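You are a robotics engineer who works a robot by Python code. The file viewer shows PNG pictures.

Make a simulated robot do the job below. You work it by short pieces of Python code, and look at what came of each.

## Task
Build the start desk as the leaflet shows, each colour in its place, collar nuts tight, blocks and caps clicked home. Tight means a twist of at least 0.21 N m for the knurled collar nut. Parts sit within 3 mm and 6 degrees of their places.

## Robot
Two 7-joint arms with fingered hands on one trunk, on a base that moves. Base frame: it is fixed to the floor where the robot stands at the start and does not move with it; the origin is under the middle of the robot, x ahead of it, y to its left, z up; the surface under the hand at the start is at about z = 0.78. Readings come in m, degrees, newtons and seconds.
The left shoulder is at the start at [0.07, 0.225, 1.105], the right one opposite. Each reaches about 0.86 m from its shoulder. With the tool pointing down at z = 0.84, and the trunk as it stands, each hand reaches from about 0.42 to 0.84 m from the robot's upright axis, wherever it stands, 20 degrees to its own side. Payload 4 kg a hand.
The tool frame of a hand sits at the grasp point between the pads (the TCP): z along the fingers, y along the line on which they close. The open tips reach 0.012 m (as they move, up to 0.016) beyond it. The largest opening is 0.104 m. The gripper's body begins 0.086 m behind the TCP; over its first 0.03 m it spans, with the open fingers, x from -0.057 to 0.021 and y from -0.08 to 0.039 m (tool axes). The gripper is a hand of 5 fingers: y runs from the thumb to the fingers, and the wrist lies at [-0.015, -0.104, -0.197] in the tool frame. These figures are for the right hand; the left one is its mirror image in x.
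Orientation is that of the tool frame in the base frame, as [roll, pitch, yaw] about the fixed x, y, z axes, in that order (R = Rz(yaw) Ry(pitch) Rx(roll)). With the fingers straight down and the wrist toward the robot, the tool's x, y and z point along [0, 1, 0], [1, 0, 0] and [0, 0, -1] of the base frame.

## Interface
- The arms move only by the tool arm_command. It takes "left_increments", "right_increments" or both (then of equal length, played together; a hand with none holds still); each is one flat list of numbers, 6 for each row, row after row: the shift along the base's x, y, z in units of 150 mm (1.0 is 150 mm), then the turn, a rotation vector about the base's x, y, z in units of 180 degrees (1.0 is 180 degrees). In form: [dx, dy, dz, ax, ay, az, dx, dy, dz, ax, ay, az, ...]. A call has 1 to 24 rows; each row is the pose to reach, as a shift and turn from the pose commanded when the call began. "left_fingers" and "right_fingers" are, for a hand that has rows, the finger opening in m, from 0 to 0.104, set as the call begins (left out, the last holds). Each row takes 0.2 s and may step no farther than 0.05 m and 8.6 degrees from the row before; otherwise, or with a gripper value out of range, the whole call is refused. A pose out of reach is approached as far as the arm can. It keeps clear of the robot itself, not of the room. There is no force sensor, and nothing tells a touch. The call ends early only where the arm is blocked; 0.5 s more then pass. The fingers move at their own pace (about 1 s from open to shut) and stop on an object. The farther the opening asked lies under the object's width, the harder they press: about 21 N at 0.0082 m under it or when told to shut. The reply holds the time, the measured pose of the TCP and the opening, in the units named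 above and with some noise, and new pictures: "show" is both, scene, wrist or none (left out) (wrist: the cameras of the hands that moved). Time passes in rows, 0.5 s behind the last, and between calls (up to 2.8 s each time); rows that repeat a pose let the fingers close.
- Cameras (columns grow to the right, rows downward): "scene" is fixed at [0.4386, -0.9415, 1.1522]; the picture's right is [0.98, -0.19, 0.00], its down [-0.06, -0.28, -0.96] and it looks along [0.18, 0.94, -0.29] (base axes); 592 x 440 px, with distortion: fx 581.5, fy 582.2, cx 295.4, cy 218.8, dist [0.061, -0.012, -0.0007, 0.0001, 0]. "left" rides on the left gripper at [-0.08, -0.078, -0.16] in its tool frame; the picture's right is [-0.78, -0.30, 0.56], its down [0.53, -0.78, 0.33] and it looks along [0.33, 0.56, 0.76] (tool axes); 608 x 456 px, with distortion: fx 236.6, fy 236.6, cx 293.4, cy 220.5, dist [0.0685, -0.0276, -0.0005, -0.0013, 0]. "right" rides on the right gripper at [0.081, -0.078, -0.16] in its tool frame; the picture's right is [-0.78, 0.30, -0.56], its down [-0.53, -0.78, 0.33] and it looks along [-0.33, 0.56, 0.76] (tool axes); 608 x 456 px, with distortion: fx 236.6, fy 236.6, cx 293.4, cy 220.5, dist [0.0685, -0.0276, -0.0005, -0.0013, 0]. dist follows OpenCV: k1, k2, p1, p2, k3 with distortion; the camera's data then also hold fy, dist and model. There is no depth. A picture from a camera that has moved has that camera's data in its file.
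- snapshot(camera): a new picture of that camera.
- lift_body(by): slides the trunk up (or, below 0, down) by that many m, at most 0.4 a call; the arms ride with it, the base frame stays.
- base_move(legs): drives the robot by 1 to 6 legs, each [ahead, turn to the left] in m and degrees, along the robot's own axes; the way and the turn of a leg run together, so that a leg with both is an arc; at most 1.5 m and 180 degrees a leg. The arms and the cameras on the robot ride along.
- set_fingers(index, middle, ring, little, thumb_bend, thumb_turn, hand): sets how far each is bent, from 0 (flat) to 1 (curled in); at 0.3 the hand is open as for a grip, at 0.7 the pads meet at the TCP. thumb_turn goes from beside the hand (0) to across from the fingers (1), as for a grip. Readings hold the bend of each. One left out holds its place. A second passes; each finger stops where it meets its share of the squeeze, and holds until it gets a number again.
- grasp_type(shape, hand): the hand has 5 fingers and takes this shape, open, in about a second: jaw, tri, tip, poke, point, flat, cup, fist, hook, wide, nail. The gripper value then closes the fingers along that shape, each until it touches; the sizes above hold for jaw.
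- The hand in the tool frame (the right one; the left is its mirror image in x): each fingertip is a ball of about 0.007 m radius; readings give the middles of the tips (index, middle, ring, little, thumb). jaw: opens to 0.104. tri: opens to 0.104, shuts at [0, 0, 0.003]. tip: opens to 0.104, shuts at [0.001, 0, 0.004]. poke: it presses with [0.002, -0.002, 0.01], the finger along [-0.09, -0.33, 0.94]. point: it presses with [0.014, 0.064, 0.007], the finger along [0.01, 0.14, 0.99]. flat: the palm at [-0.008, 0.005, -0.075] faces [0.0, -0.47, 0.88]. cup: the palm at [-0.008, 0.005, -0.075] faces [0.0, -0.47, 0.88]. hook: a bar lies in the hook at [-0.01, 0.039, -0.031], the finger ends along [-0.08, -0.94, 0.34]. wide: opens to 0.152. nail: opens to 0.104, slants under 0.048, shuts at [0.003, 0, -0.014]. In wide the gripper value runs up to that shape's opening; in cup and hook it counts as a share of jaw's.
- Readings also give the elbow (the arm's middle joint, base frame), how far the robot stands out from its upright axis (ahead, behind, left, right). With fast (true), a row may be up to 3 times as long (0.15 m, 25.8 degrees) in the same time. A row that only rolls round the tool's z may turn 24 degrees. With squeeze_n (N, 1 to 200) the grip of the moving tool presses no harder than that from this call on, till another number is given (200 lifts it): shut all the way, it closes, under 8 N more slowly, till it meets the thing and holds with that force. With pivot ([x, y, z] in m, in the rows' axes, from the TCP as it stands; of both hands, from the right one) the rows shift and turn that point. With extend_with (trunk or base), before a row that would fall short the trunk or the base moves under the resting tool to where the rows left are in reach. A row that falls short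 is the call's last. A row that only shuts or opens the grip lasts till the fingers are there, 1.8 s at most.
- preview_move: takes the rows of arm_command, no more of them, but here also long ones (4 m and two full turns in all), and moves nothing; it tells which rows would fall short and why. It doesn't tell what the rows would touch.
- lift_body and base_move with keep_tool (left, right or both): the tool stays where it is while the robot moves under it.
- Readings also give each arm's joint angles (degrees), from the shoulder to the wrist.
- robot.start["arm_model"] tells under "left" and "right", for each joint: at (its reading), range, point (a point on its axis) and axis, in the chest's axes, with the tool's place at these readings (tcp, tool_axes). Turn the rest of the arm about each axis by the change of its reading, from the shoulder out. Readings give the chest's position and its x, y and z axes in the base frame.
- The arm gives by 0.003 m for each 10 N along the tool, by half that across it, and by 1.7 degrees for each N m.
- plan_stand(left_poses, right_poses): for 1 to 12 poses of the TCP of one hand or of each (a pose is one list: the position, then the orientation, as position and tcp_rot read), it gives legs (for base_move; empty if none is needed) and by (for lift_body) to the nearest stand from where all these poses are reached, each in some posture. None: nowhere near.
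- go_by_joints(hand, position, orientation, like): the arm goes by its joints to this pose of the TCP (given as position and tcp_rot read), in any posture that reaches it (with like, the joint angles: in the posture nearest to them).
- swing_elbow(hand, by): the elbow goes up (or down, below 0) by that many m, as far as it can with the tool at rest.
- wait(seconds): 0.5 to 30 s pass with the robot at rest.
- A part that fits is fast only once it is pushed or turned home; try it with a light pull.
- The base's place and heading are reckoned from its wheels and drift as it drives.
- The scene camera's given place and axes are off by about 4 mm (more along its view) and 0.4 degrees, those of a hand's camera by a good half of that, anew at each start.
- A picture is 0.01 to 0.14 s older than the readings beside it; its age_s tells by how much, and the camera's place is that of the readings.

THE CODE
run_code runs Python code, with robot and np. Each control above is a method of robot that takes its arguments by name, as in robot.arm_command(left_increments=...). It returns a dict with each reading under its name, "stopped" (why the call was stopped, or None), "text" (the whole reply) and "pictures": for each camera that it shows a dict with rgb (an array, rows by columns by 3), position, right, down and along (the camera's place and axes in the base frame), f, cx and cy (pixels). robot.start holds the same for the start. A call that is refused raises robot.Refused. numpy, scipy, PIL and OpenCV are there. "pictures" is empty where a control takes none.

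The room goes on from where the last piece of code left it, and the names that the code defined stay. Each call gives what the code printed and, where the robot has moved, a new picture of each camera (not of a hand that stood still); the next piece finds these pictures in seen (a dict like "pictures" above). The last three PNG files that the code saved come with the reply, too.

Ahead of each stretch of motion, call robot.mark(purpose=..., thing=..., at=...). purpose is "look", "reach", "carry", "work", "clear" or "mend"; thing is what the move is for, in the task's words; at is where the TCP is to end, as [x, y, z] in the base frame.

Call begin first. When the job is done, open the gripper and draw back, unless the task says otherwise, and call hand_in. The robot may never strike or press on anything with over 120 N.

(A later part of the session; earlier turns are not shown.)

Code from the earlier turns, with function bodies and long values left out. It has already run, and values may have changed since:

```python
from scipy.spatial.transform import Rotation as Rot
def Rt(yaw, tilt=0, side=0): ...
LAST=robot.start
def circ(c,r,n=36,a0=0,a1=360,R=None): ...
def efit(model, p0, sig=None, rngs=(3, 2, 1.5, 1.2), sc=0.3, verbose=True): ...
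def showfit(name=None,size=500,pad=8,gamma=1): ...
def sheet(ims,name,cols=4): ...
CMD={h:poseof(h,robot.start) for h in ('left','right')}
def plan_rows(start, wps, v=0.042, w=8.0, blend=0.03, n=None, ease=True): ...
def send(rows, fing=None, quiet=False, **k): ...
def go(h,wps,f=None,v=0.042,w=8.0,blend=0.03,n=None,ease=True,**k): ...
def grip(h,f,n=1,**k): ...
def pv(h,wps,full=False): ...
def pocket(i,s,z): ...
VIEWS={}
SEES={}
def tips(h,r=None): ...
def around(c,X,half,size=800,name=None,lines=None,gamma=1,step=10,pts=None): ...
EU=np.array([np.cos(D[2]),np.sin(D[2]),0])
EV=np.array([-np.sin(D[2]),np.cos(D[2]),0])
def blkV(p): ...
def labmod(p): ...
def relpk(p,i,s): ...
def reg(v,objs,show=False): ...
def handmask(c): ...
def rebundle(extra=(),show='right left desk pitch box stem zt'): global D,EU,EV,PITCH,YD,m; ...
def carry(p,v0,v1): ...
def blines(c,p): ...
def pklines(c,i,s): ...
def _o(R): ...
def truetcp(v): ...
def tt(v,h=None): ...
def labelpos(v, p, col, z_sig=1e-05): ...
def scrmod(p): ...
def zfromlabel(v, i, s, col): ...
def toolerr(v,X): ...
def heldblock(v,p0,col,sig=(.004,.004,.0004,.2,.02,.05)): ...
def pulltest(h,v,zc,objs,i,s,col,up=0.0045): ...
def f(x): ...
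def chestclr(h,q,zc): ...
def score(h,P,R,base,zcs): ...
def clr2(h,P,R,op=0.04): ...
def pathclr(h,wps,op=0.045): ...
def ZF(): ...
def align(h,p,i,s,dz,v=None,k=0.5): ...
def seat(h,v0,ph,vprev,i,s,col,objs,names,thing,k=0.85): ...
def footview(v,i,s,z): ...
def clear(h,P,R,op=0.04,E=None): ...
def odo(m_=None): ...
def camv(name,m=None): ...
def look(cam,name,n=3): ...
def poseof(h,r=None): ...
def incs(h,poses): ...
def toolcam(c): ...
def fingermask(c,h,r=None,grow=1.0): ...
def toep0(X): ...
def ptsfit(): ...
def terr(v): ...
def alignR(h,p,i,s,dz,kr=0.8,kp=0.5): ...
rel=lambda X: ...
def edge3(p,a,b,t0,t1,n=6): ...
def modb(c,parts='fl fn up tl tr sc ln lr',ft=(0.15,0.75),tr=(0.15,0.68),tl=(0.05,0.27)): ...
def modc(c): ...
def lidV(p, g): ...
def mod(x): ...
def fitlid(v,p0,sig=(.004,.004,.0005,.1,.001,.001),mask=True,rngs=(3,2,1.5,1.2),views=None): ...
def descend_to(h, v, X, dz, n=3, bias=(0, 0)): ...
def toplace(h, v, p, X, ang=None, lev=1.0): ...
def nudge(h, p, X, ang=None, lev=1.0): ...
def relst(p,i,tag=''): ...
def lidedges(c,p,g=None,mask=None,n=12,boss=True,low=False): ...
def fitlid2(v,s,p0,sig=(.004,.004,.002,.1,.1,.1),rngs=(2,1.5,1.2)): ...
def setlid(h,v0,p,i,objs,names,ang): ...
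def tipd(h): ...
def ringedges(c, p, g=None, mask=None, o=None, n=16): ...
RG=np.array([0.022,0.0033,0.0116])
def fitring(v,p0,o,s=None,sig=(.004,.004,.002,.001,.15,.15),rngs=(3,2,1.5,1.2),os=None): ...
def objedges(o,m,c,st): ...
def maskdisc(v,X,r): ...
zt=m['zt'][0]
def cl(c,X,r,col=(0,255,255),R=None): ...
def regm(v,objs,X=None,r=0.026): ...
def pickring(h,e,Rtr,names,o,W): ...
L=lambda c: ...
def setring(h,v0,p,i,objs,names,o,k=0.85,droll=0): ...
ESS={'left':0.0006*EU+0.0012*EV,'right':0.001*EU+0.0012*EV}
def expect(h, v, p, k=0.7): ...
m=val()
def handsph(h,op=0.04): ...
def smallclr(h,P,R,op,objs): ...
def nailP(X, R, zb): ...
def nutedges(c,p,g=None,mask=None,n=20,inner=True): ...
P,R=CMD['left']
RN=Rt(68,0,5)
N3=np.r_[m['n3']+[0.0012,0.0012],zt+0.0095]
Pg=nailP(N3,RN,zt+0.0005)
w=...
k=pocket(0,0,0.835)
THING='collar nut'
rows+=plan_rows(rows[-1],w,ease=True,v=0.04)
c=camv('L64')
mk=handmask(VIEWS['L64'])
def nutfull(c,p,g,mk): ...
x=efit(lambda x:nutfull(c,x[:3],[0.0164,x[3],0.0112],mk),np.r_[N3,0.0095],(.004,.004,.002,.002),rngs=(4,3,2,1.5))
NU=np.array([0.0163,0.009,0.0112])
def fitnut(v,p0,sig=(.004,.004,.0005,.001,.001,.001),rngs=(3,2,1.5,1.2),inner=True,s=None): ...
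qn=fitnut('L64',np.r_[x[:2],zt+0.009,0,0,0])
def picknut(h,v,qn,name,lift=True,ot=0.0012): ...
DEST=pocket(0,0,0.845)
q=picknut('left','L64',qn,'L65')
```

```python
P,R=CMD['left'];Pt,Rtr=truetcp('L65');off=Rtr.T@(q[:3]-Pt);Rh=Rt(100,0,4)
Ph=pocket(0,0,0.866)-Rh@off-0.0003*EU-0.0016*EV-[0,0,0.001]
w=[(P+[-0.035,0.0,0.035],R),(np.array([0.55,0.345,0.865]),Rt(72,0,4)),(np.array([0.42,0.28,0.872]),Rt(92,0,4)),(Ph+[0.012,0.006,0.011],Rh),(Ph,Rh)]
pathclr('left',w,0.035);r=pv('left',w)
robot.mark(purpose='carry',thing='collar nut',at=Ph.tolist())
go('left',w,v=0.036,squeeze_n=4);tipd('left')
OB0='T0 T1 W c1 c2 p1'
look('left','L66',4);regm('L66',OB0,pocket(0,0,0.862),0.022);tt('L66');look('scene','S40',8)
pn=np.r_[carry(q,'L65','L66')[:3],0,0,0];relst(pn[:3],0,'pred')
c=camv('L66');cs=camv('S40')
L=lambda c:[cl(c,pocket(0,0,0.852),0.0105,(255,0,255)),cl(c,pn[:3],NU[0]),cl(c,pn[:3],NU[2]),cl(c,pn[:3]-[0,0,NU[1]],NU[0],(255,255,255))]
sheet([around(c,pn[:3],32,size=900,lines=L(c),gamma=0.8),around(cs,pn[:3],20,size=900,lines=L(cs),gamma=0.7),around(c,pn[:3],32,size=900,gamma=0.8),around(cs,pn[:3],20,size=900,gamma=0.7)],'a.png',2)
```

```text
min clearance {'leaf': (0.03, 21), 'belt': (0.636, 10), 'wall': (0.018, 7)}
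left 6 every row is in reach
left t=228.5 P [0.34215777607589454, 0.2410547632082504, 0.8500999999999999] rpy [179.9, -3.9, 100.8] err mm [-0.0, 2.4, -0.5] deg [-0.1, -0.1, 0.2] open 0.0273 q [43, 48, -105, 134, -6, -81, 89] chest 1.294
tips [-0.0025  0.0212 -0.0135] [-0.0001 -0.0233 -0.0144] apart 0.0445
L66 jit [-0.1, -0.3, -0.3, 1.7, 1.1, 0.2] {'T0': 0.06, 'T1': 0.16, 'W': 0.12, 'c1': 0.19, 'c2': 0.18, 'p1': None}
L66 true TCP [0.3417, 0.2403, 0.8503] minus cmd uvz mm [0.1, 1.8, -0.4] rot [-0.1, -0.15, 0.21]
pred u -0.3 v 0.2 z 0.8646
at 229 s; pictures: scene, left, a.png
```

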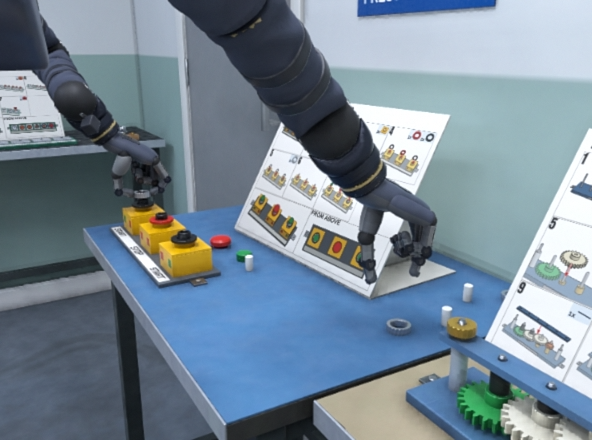

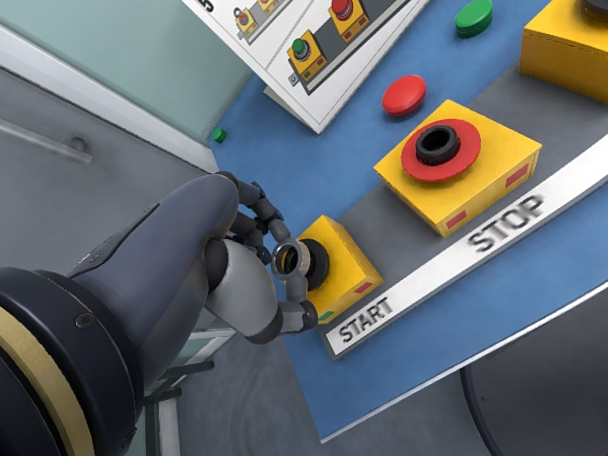

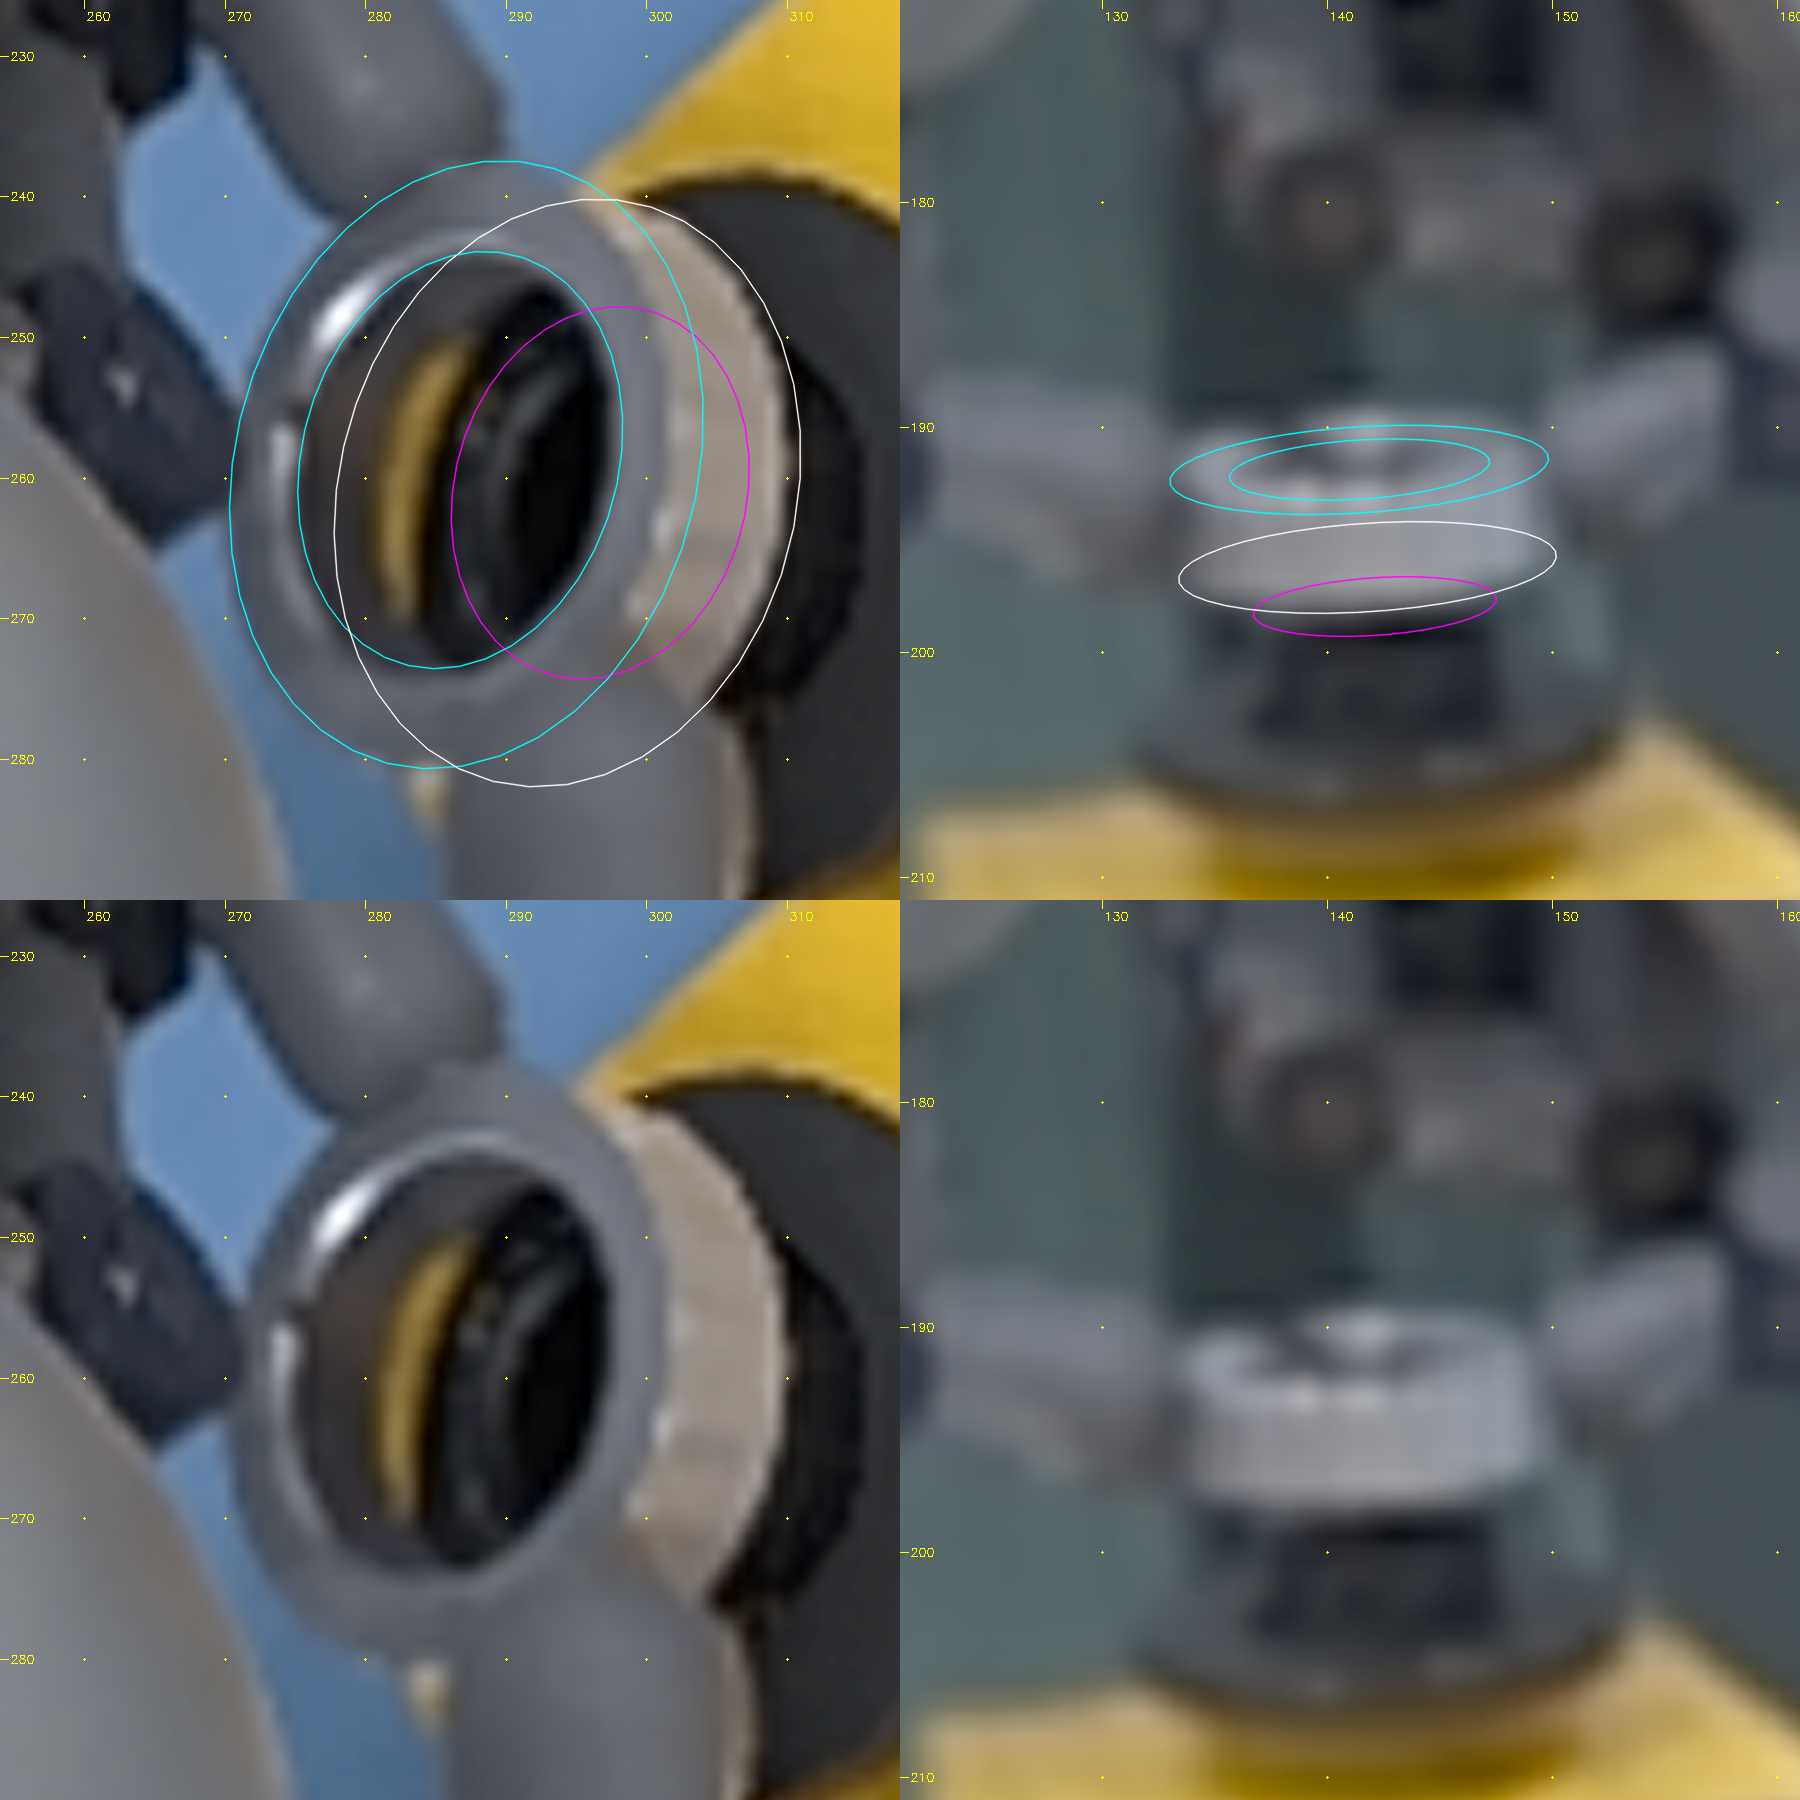

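```python
def nutheld(c,p,mk,g=None,scene=False):
    g=NU if g is None else g;R=Rot.from_euler('ZYX',[0,p[4],p[5]]).as_matrix();O=np.array(p[:3]);B=O-R[:,2]*g[1]
    e=R.T@(c['position']-O);az=np.degrees(np.arctan2(e[1],e[0]));k=dict(mask=mk,thr=5)
    if scene: return [(c,circ(O,g[0],8,az+130,az+230,R=R),k),(c,circ(B,g[0],10,az-60,az+60,R=R),k)]
    return [(c,circ(O,g[2],24,R=R),dict(k,w=[.33,.34,.33],sign=-1,thr=4)),(c,circ(B,g[0],12,az-55,az+65,R=R),dict(k,w=[.33,.34,.33],sign=1)),(c,circ(B,g[2],6,az+140,az+220,R=R),k),(c,circ(O,g[0],8,az-30,az+50,R=R),k)]
def fitheld(v,s,p0,sig=(.003,.003,.002,.001,.15,.15),rngs=(2,1.5,1.2)):
    c=camv(v);mk=handmask(VIEWS[v])
    if s: cs=camv(s);ms=fingermask(cs,c['cam'],r=VIEWS[v]['read'],grow=1.1)
    return efit(lambda p:nutheld(c,p,mk)+(nutheld(cs,p,ms,scene=True) if s else []),p0,sig,rngs=rngs)
mk=handmask(VIEWS['L66'])
x=efit(lambda x:nutheld(c,x[:6],mk,x[6:])+nutheld(cs,x[:6],None,x[6:],True),np.r_[pn,NU],(.003,.003,.002,.001,.15,.15,.0005,.001,.0005),rngs=(2,1.5,1.2));relst(x[:6],0,'fit');showfit('a.png',900,gamma=0.8);toolerr('L66',x[:3]);
```

```text
fit [0.3417, 0.2402, 0.8662, -0.0, 0.0164, -0.0231, 0.0152, 0.0102, 0.0113] sd [0.0001, 0.0002, 0.0002, 0.001, 0.0115, 0.0096, 0.0002, 0.0002, 0.0001] n 54 mad 0.12
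fit u -1.1 v 0.0 z 0.8662 yaw -18.7 pitch 0.9 roll -1.3
target in tool mm [  1.    0.1 -15.9]
at 229 s; pictures: a.png
```

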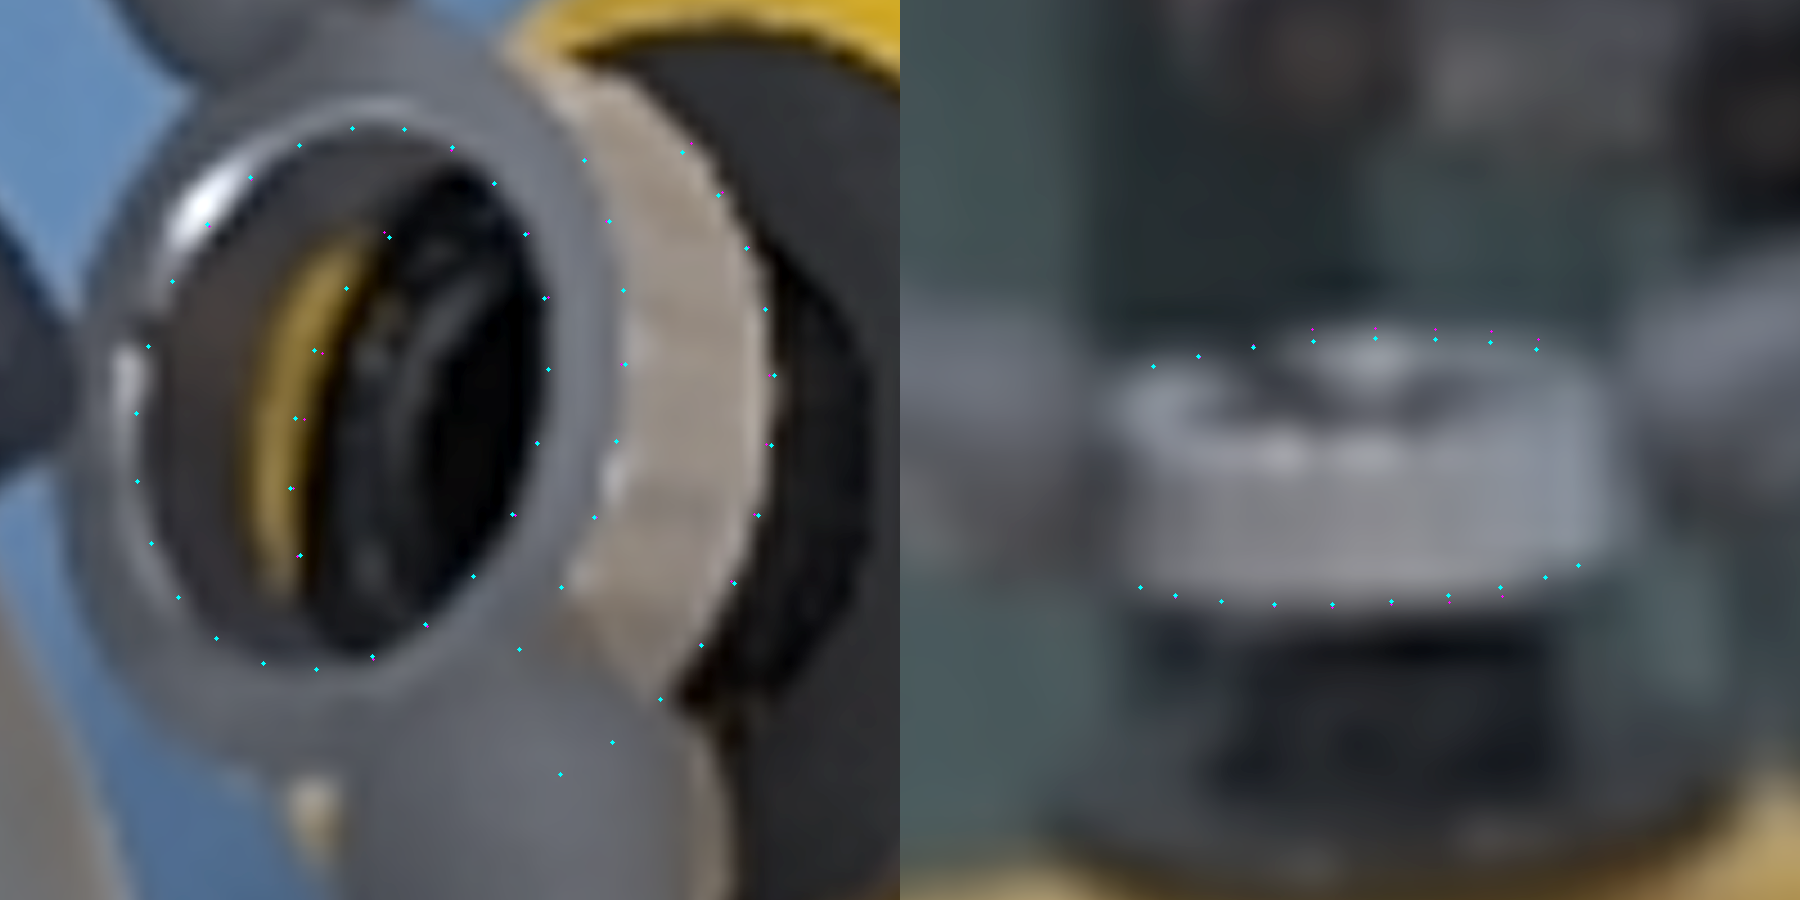

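```python
NU=np.array([0.0155,0.010,0.0113]);qh=x[:6].copy();qh[3]=0
def nutheld(c,p,mk,g=None,scene=False):
    g=NU if g is None else g;R=Rot.from_euler('ZYX',[0,p[4],p[5]]).as_matrix();O=np.array(p[:3]);B=O-R[:,2]*g[1]
    e=R.T@(c['position']-O);az=np.degrees(np.arctan2(e[1],e[0]));k=dict(mask=mk,thr=5)
    if scene: return [(c,circ(B,g[0],10,az-60,az+60,R=R),dict(k,w=[.33,.34,.33],sign=1))]
    return [(c,circ(O,g[2],24,R=R),dict(k,w=[.33,.34,.33],sign=-1,thr=4)),(c,circ(B,g[0],12,az-55,az+65,R=R),dict(k,w=[.33,.34,.33],sign=1)),(c,circ(O,g[0],8,az-30,az+50,R=R),k)]
def carry6(p,v0,v1):
    q=carry(p,v0,v1);R=Rot.from_euler('ZYX',q[3:6]).as_matrix();n=R[:,2]
    q[3:]=[0,np.arctan2(n[0],n[2]),-np.arcsin(n[1])];return q
def nutlook(h,v,s,i,objs,p,v0,pic=True,fit=True):
    look(h,v,3);regm(v,objs,pocket(i,0,0.852),0.022);tt(v);look('scene',s,4)
    pn=carry6(p,v0,v);relst(pn,i,'pred');q=pn
    if fit: q=fitheld(v,s,pn,sig=(.002,.002,.002,.001,.1,.1));relst(q,i,'fit');toolerr(v,q[:3])
    if pic:
        c,cs=camv(v),camv(s);L=lambda c:[cl(c,q[:3],NU[2]),cl(c,q[:3]-[0,0,NU[1]],NU[0],(255,255,255))]
        sheet([around(c,q[:3],36,size=900,gamma=0.8),around(cs,q[:3],20,size=900,gamma=0.7)],'a.png',2)
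    return q
P,R=nudge('left',qh,pocket(0,0,qh[2])-0.0003*EU,None,0.6)
robot.mark(purpose='carry',thing='collar nut',at=(P-[0,0,0.012]).tolist())
send({'left':[(P-[0,0,d],R) for d in (0.002,0.005,0.008)]});tipd('left')
q1=nutlook('left','L67','S41',0,OB0,qh,'L66')
```

```text
left t=229.5 P [0.34446457990078916, 0.24173200475559642, 0.8436999999999999] rpy [179.6, -4.9, 100.8] err mm [1.3, 2.7, 1.1] deg [0.2, 0.3, 0.2] open 0.0273 q [42, 48, -105, 132, -7, -82, 89] chest 1.294
tips [-0.0025  0.0212 -0.0135] [-0.0001 -0.0233 -0.0144] apart 0.0445
L67 jit [0.2, -0.9, 0.1, 2.4, 1.4, -0.1] {'T0': 0.09, 'T1': 0.14, 'W': 0.11, 'c1': 0.15, 'c2': 0.23, 'p1': None}
L67 true TCP [0.3426, 0.241, 0.8435] minus cmd uvz mm [0.1, 2.0, 0.9] rot [0.12, 0.19, 0.12]
pred u -0.2 v 0.2 z 0.8594 yaw -18.7 pitch 0.7 roll -0.3
fit [0.3428, 0.2412, 0.859, -0.0, 0.0107, -0.0657] sd [0.0002, 0.0002, 0.0003, 0.001, 0.014, 0.0135] n 40 mad 0.14
fit u 0.2 v 0.6 z 0.8590 yaw -18.7 pitch 0.6 roll -3.8
target in tool mm [  1.5   0.4 -15.4]
at 230 s; pictures: scene, left, a.png
```

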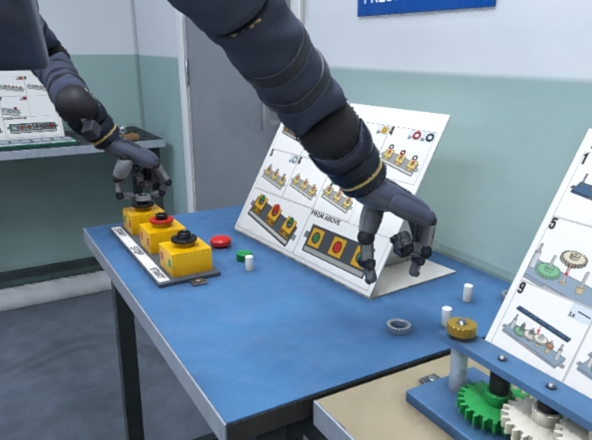

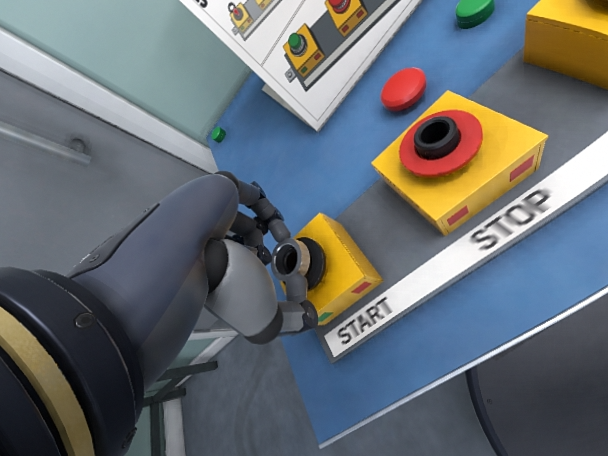

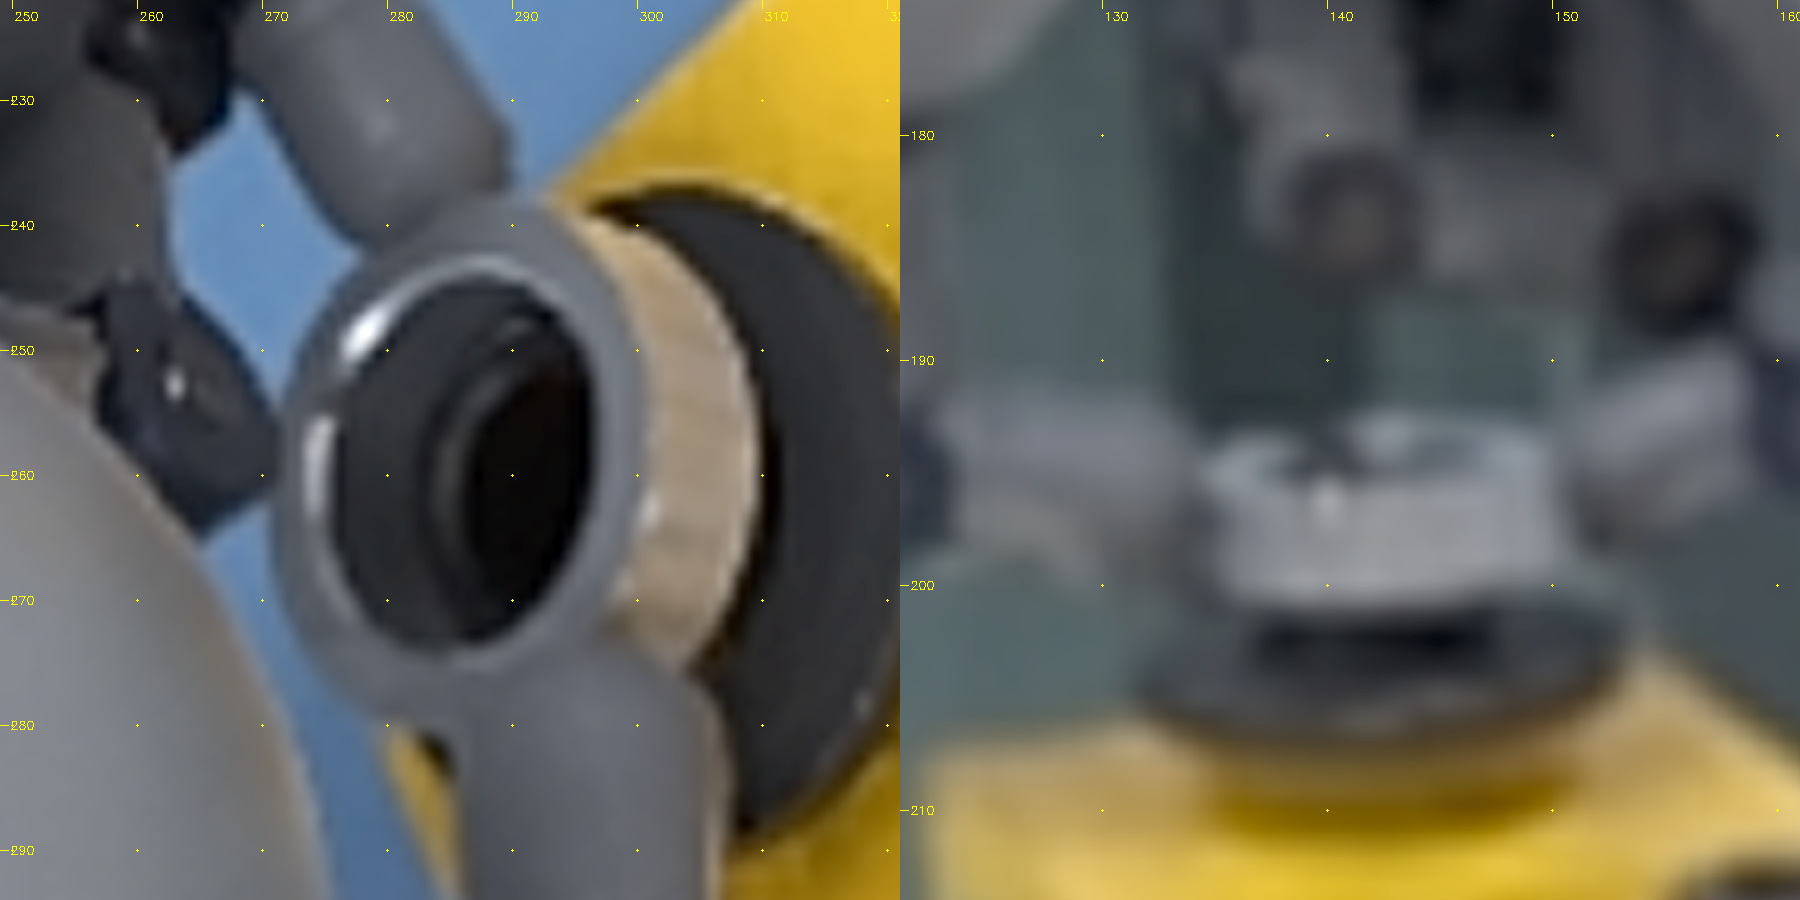

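```python
P,R=CMD['left'];P=P-0.0004*EV
send({'left':[(P-[0,0,d],R) for d in (0.0015,0.003)]});tipd('left')
q2=nutlook('left','L68','S42',0,OB0,q1,'L67')
```

```text
left t=230.3 P [0.3431567392538438, 0.24094488796489913, 0.8406999999999999] rpy [179.3, -4.8, 100.9] err mm [-0.1, 2.3, 1.1] deg [0.1, 0.0, 0.3] open 0.0279 q [42, 47, -105, 132, -8, -81, 89] chest 1.294
tips [-0.0021  0.0206 -0.0141] [-0.0001 -0.0233 -0.0144] apart 0.0439
L68 jit [0.3, 0.4, -0.2, -1.9, 0.7, 0.4] {'T0': 0.05, 'T1': 0.12, 'W': 0.13, 'c1': 0.11, 'c2': 0.24, 'p1': None}
L68 true TCP [0.3426, 0.2402, 0.8402] minus cmd uvz mm [-0.1, 1.7, 0.6] rot [0.06, 0.09, 0.12]
pred u -0.0 v -0.1 z 0.8557 yaw -18.7 pitch 0.5 roll -3.8
fit [0.3426, 0.2405, 0.8557, 0.0, 0.01, -0.0047] sd [0.0002, 0.0002, 0.0003, 0.001, 0.015, 0.0137] n 39 mad 0.13
fit u -0.2 v 0.1 z 0.8557 yaw -18.7 pitch 0.6 roll -0.3
target in tool mm [  1.6   0.2 -15.4]
at 230 s; pictures: scene, left, a.png
```

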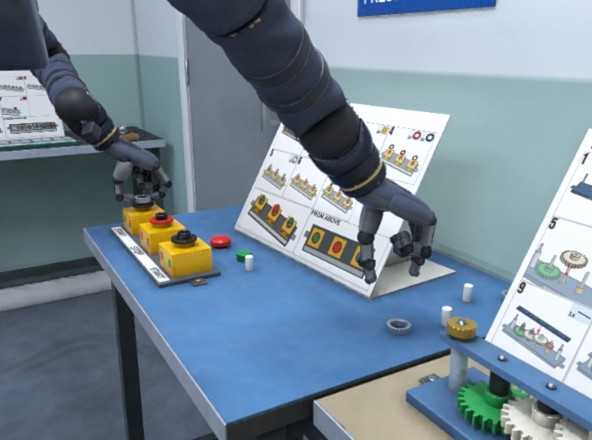

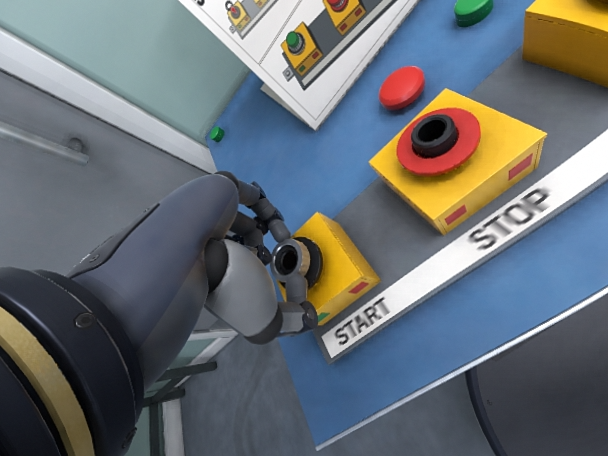

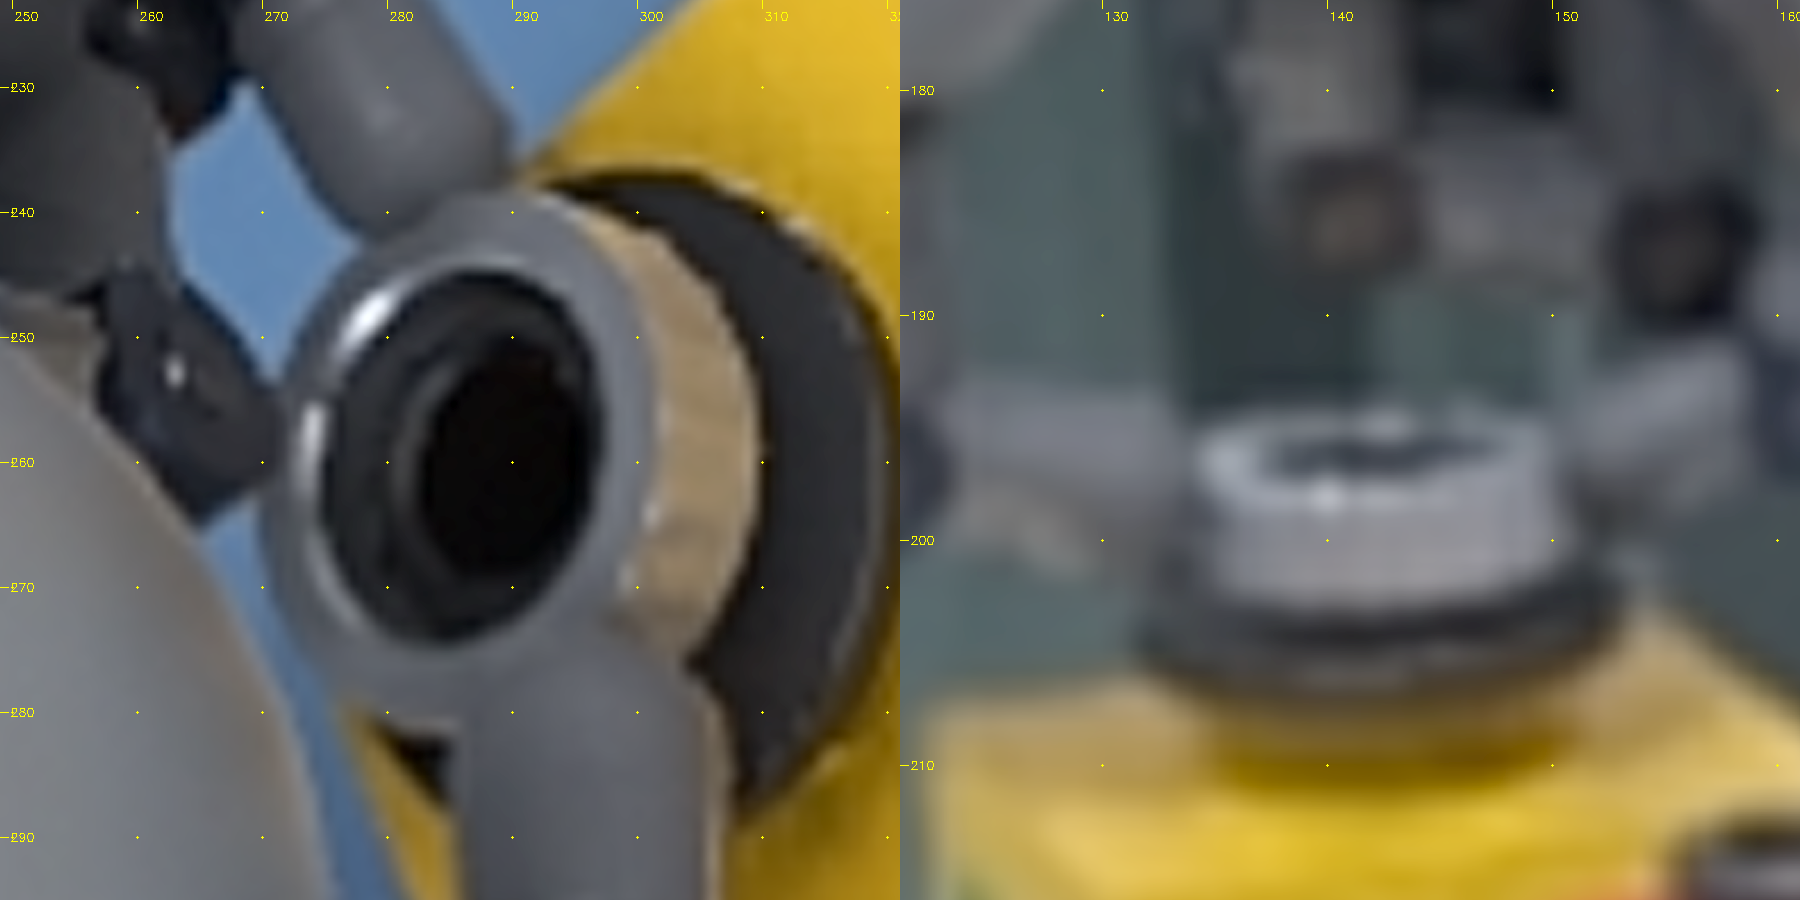

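```python
P,R=CMD['left']
send({'left':[(P-[0,0,d],R) for d in (0.0015,0.003)]});tipd('left')
q3=nutlook('left','L69','S43',0,OB0,q2,'L68')
```

```text
left t=230.9 P [0.3448497401904716, 0.24022812592030024, 0.8398999999999999] rpy [179.2, -4.8, 100.8] err mm [1.6, 1.6, 3.3] deg [0.1, -0.1, 0.2] open 0.0284 q [42, 47, -105, 131, -8, -81, 89] chest 1.294
tips [-0.0019  0.0213 -0.0141] [-0.0001 -0.0233 -0.0144] apart 0.0446
L69 jit [0.6, 0.2, -0.3, 0.7, 1.9, 0.2] {'T0': 0.09, 'T1': 0.14, 'W': 0.12, 'c1': 0.17, 'c2': 0.19, 'p1': None}
L69 true TCP [0.3425, 0.2401, 0.8393] minus cmd uvz mm [-0.3, 1.6, 2.6] rot [-0.05, -0.1, 0.14]
pred u -0.4 v 0.0 z 0.8548 yaw -18.7 pitch 0.4 roll -0.4
fit [0.3429, 0.2406, 0.8556, -0.0, -0.0011, -0.0119] sd [0.0002, 0.0002, 0.0003, 0.001, 0.0169, 0.0137] n 38 mad 0.17
fit u 0.1 v 0.1 z 0.8556 yaw -18.7 pitch -0.1 roll -0.7
target in tool mm [  1.8   0.7 -16.3]
at 231 s; pictures: scene, a.png
```

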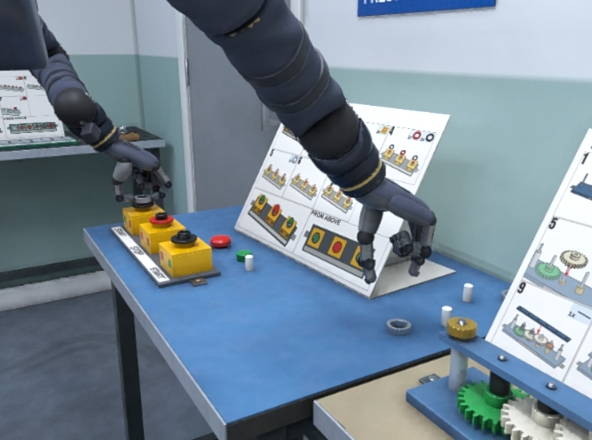

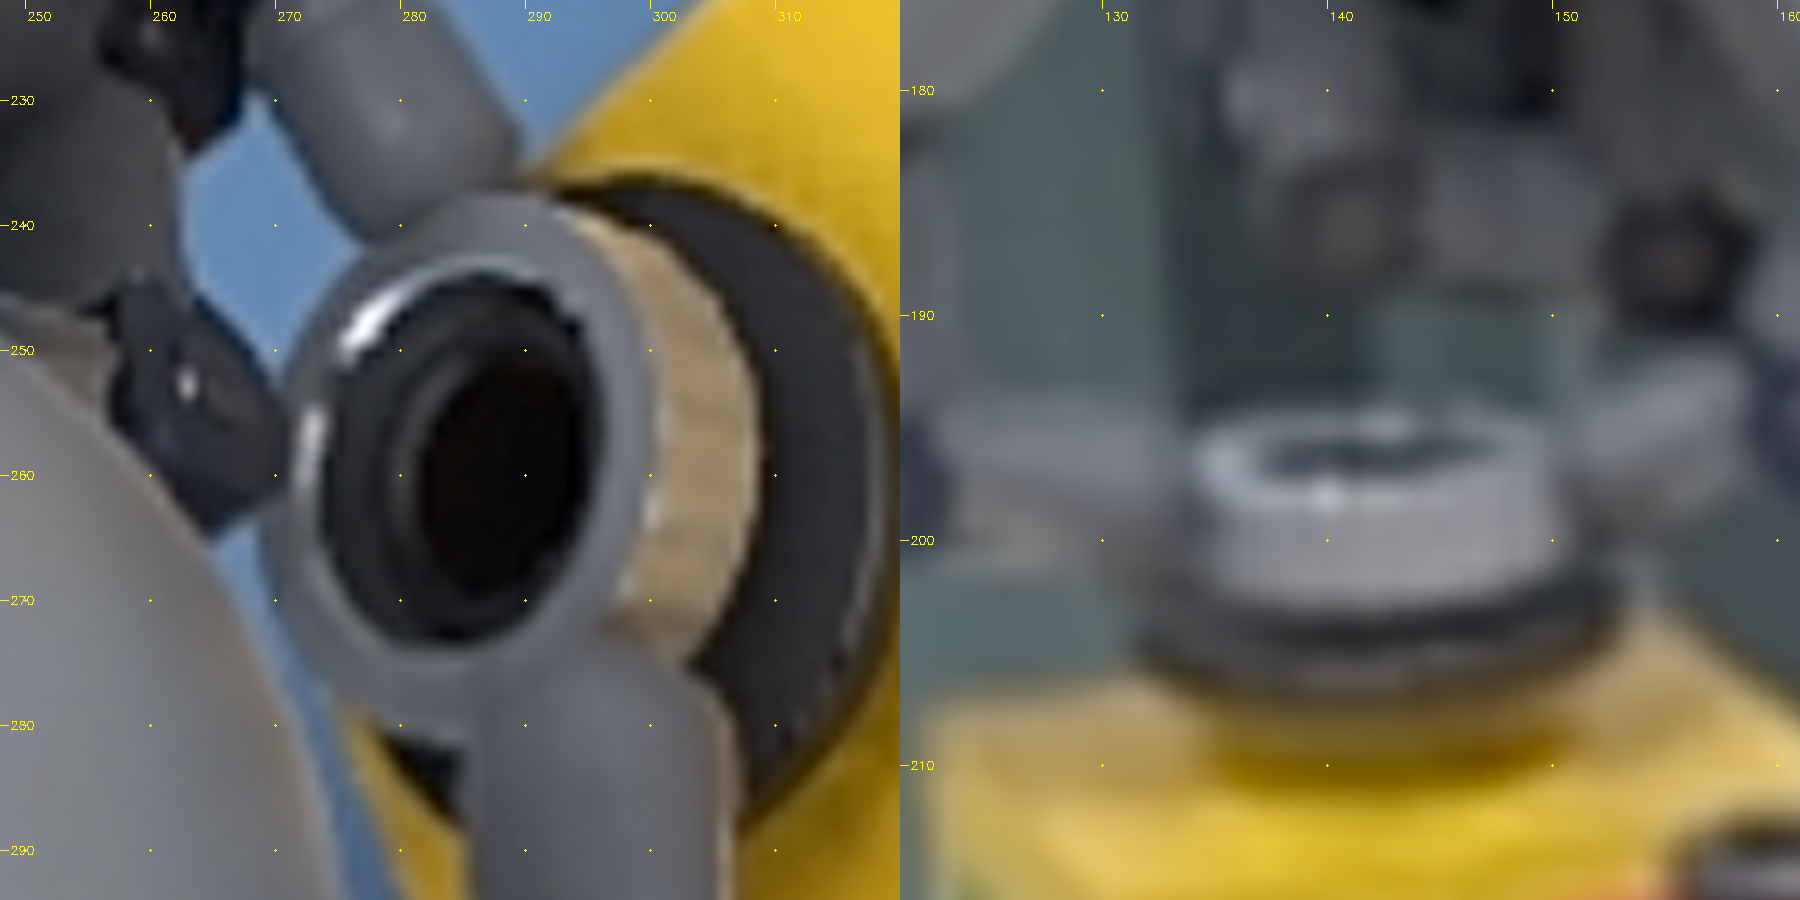

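```python
def turnrows(h,i,deg,dz=0,step=8.3,e=None,start=None,n=None):
    P,R=start or CMD[h];A=pocket(i,0,0)-(ESS[h] if e is None else e);A[2]=P[2]
    n=n or int(np.ceil(abs(deg)/step+0.6));wts=np.ones(n);wts[0]=0.7;wts[-1]=0.7;s=np.cumsum(wts)/wts.sum();out=[]
    for t in s:
        Rz=Rot.from_euler('z',deg*t,degrees=True).as_matrix();out.append((A+Rz@(P-A)+[0,0,dz*t],Rz@R))
    return out
ESS['left']=0.0002*EU+0.0016*EV
rows=turnrows('left',0,-130,-0.0003)
r=robot.preview_move(left_increments=incs('left',rows));print(r['text'][:200],len(rows))
print(chestclr('left',np.array(LAST['left_joint angles']),1.294),clear('left',*rows[-1],0.035))
if 'short' not in r['text']:
    robot.mark(purpose='work',thing='collar nut',at=rows[-1][0].tolist())
    send({'left':rows},squeeze_n=8);tipd('left')
    q4=nutlook('left','L70','S44',0,'T0 T1 W',q3,'L69')
```

```text
every row is in reach
left fingertips at the last pose, as now bent (base frame): [[0.33, 0.227, 0.851], [0.349, 0.244, 0.892], [0.364, 0.24, 0.901], [0.374, 0.235, 0.907], [0.353, 0.265, 0.852]] 17
0.04708547988708617 {'leaf': (0.174, 9), 'belt': (0.675, 7), 'wall': (0.325, 20)}
left t=236.3 P [0.34494479524735305, 0.23972716231267863, 0.8394999999999999] rpy [179.2, -4.9, -29.3] err mm [2.1, 0.6, 3.2] deg [-0.2, -0.1, 0.1] open 0.0278 q [40, 47, -76, 106, 91, -72, -95] chest 1.295
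tips [-0.0015  0.0201 -0.013 ] [-0.0024 -0.0222 -0.0148] apart 0.0423
L70 jit [0.5, 0.5, -0.5, -1.8, 1.2, -1.1] {'T0': 0.18, 'T1': None, 'W': 0.12}
L70 true TCP [0.3434, 0.2414, 0.8384] minus cmd uvz mm [1.3, 2.0, 2.0] rot [-0.07, 0.05, 0.29]
pred u 0.7 v -0.0 z 0.8547 yaw -18.7 pitch 0.5 roll 0.4
fit [0.3427, 0.2402, 0.8551, 0.0, 0.0307, -0.0283] sd [0.0001, 0.0002, 0.0002, 0.001, 0.0171, 0.0181] n 32 mad 0.09
fit u -0.3 v -0.3 z 0.8551 yaw -18.7 pitch 1.8 roll -1.6
target in tool mm [  1.3   1.6 -16.7]
at 236 s; pictures: scene, left, a.png
```

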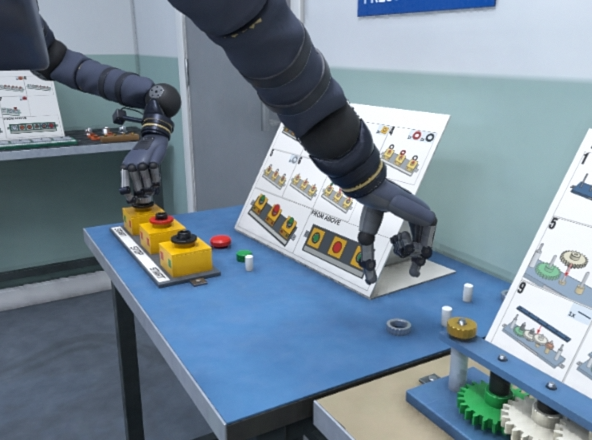

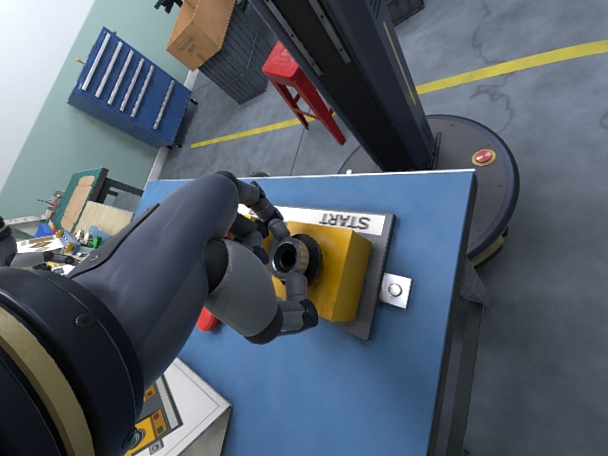

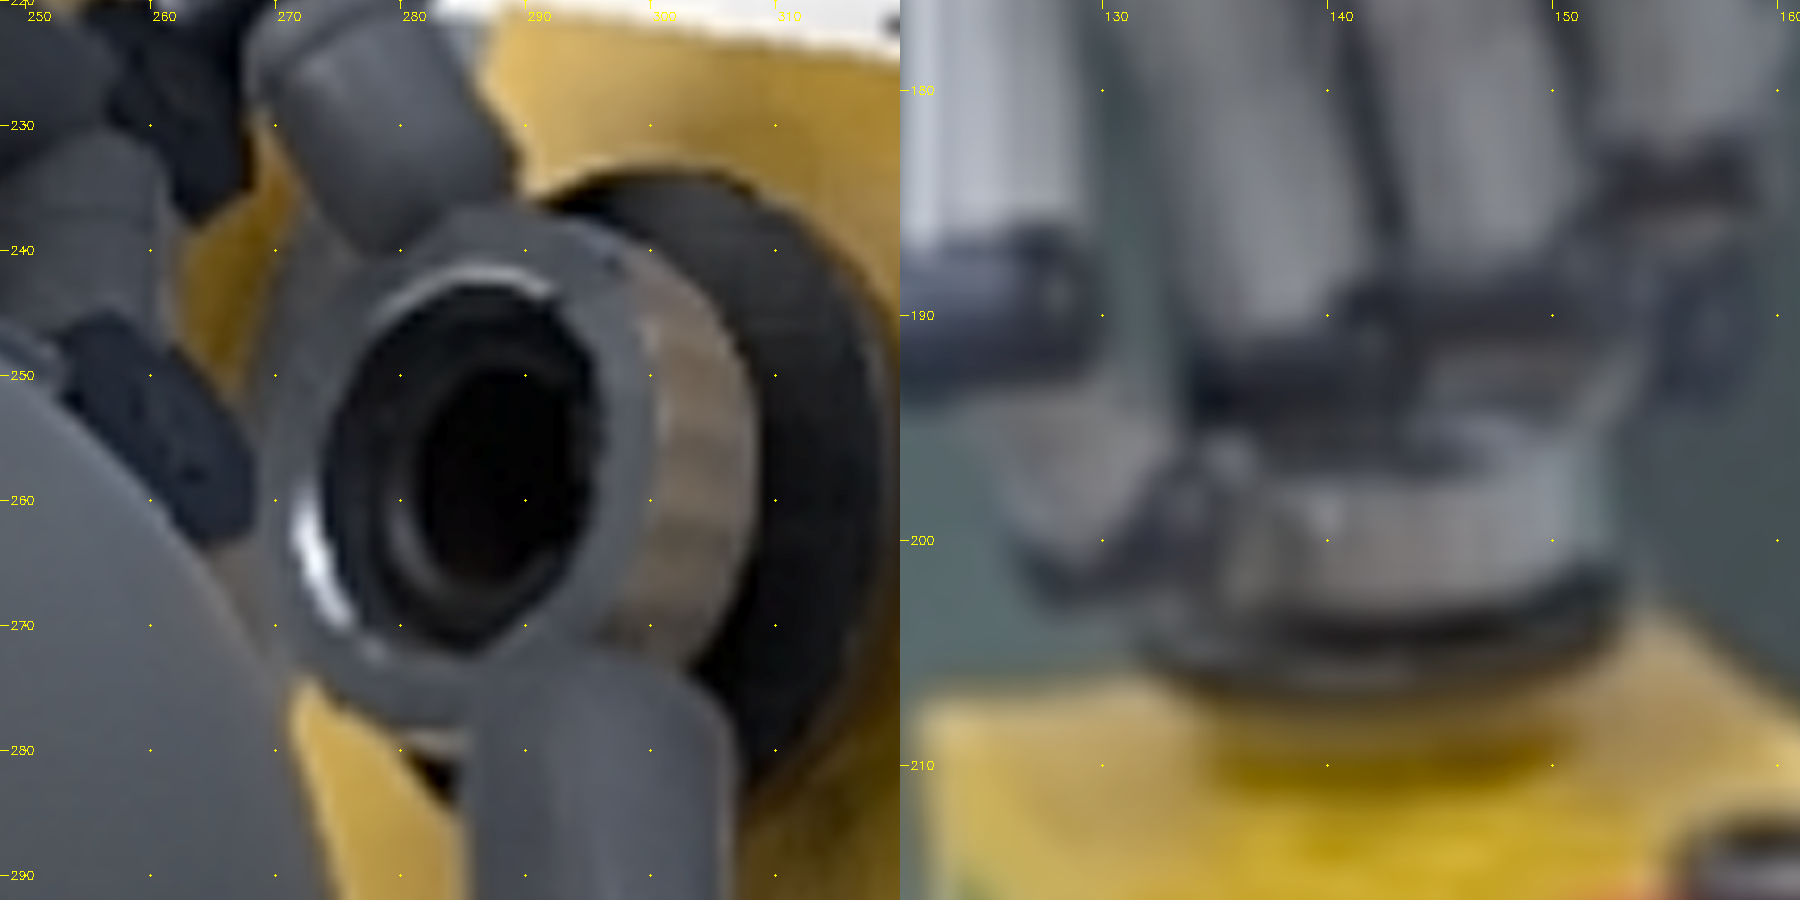

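```python
print([(k,v) for k,v in LAST.items() if 'allow' in k])
for d in (-30,-50,-70):
    rows=turnrows('left',0,d,-0.0003);r=robot.preview_move(left_increments=incs('left',rows));print(d,r['text'].split('\n')[0][:200])
def nutz(s,i,z0):
    cs=camv(s);k=pocket(i,0,0)
    return efit(lambda z:[(cs,circ([k[0],k[1],z[0]-NU[1]],NU[0],14,*(np.degrees(np.arctan2(*(cs['position']-k)[1::-1]))+np.array([-10,50]))),dict(w=[.33,.34,.33],sign=1,thr=4))],[z0],[0.003],rngs=(2,1.5),verbose=False)[0]
print([round(nutz(s,0,0.8553),5) for s in ('S42','S43','S44')])
def ringz(s,i):
    cs=camv(s);k=pocket(i,0,0);az=np.degrees(np.arctan2(*(cs['position']-k)[1::-1]))
    return efit(lambda z:[(cs,circ([k[0],k[1],z[0]],RG[0],14,az-50,az+50),dict(w=[.5,.5,-.5],sign=-1,thr=4))],[0.837],[0.003],rngs=(2,1.5),verbose=False)[0]
print('ring underside',[round(ringz('S44',i),5) for i in (0,2)])
```

```text
[("left joints allow a turn about the tool's z of", [170.0, -210.0])]
-30 every row is in reach
-50 every row is in reach
-70 every row is in reach
[np.float64(0.85572), np.float64(0.85573), np.float64(0.85521)]
ring underside [np.float64(0.83754), np.float64(0.83736)]
at 236 s; pictures: scene
```

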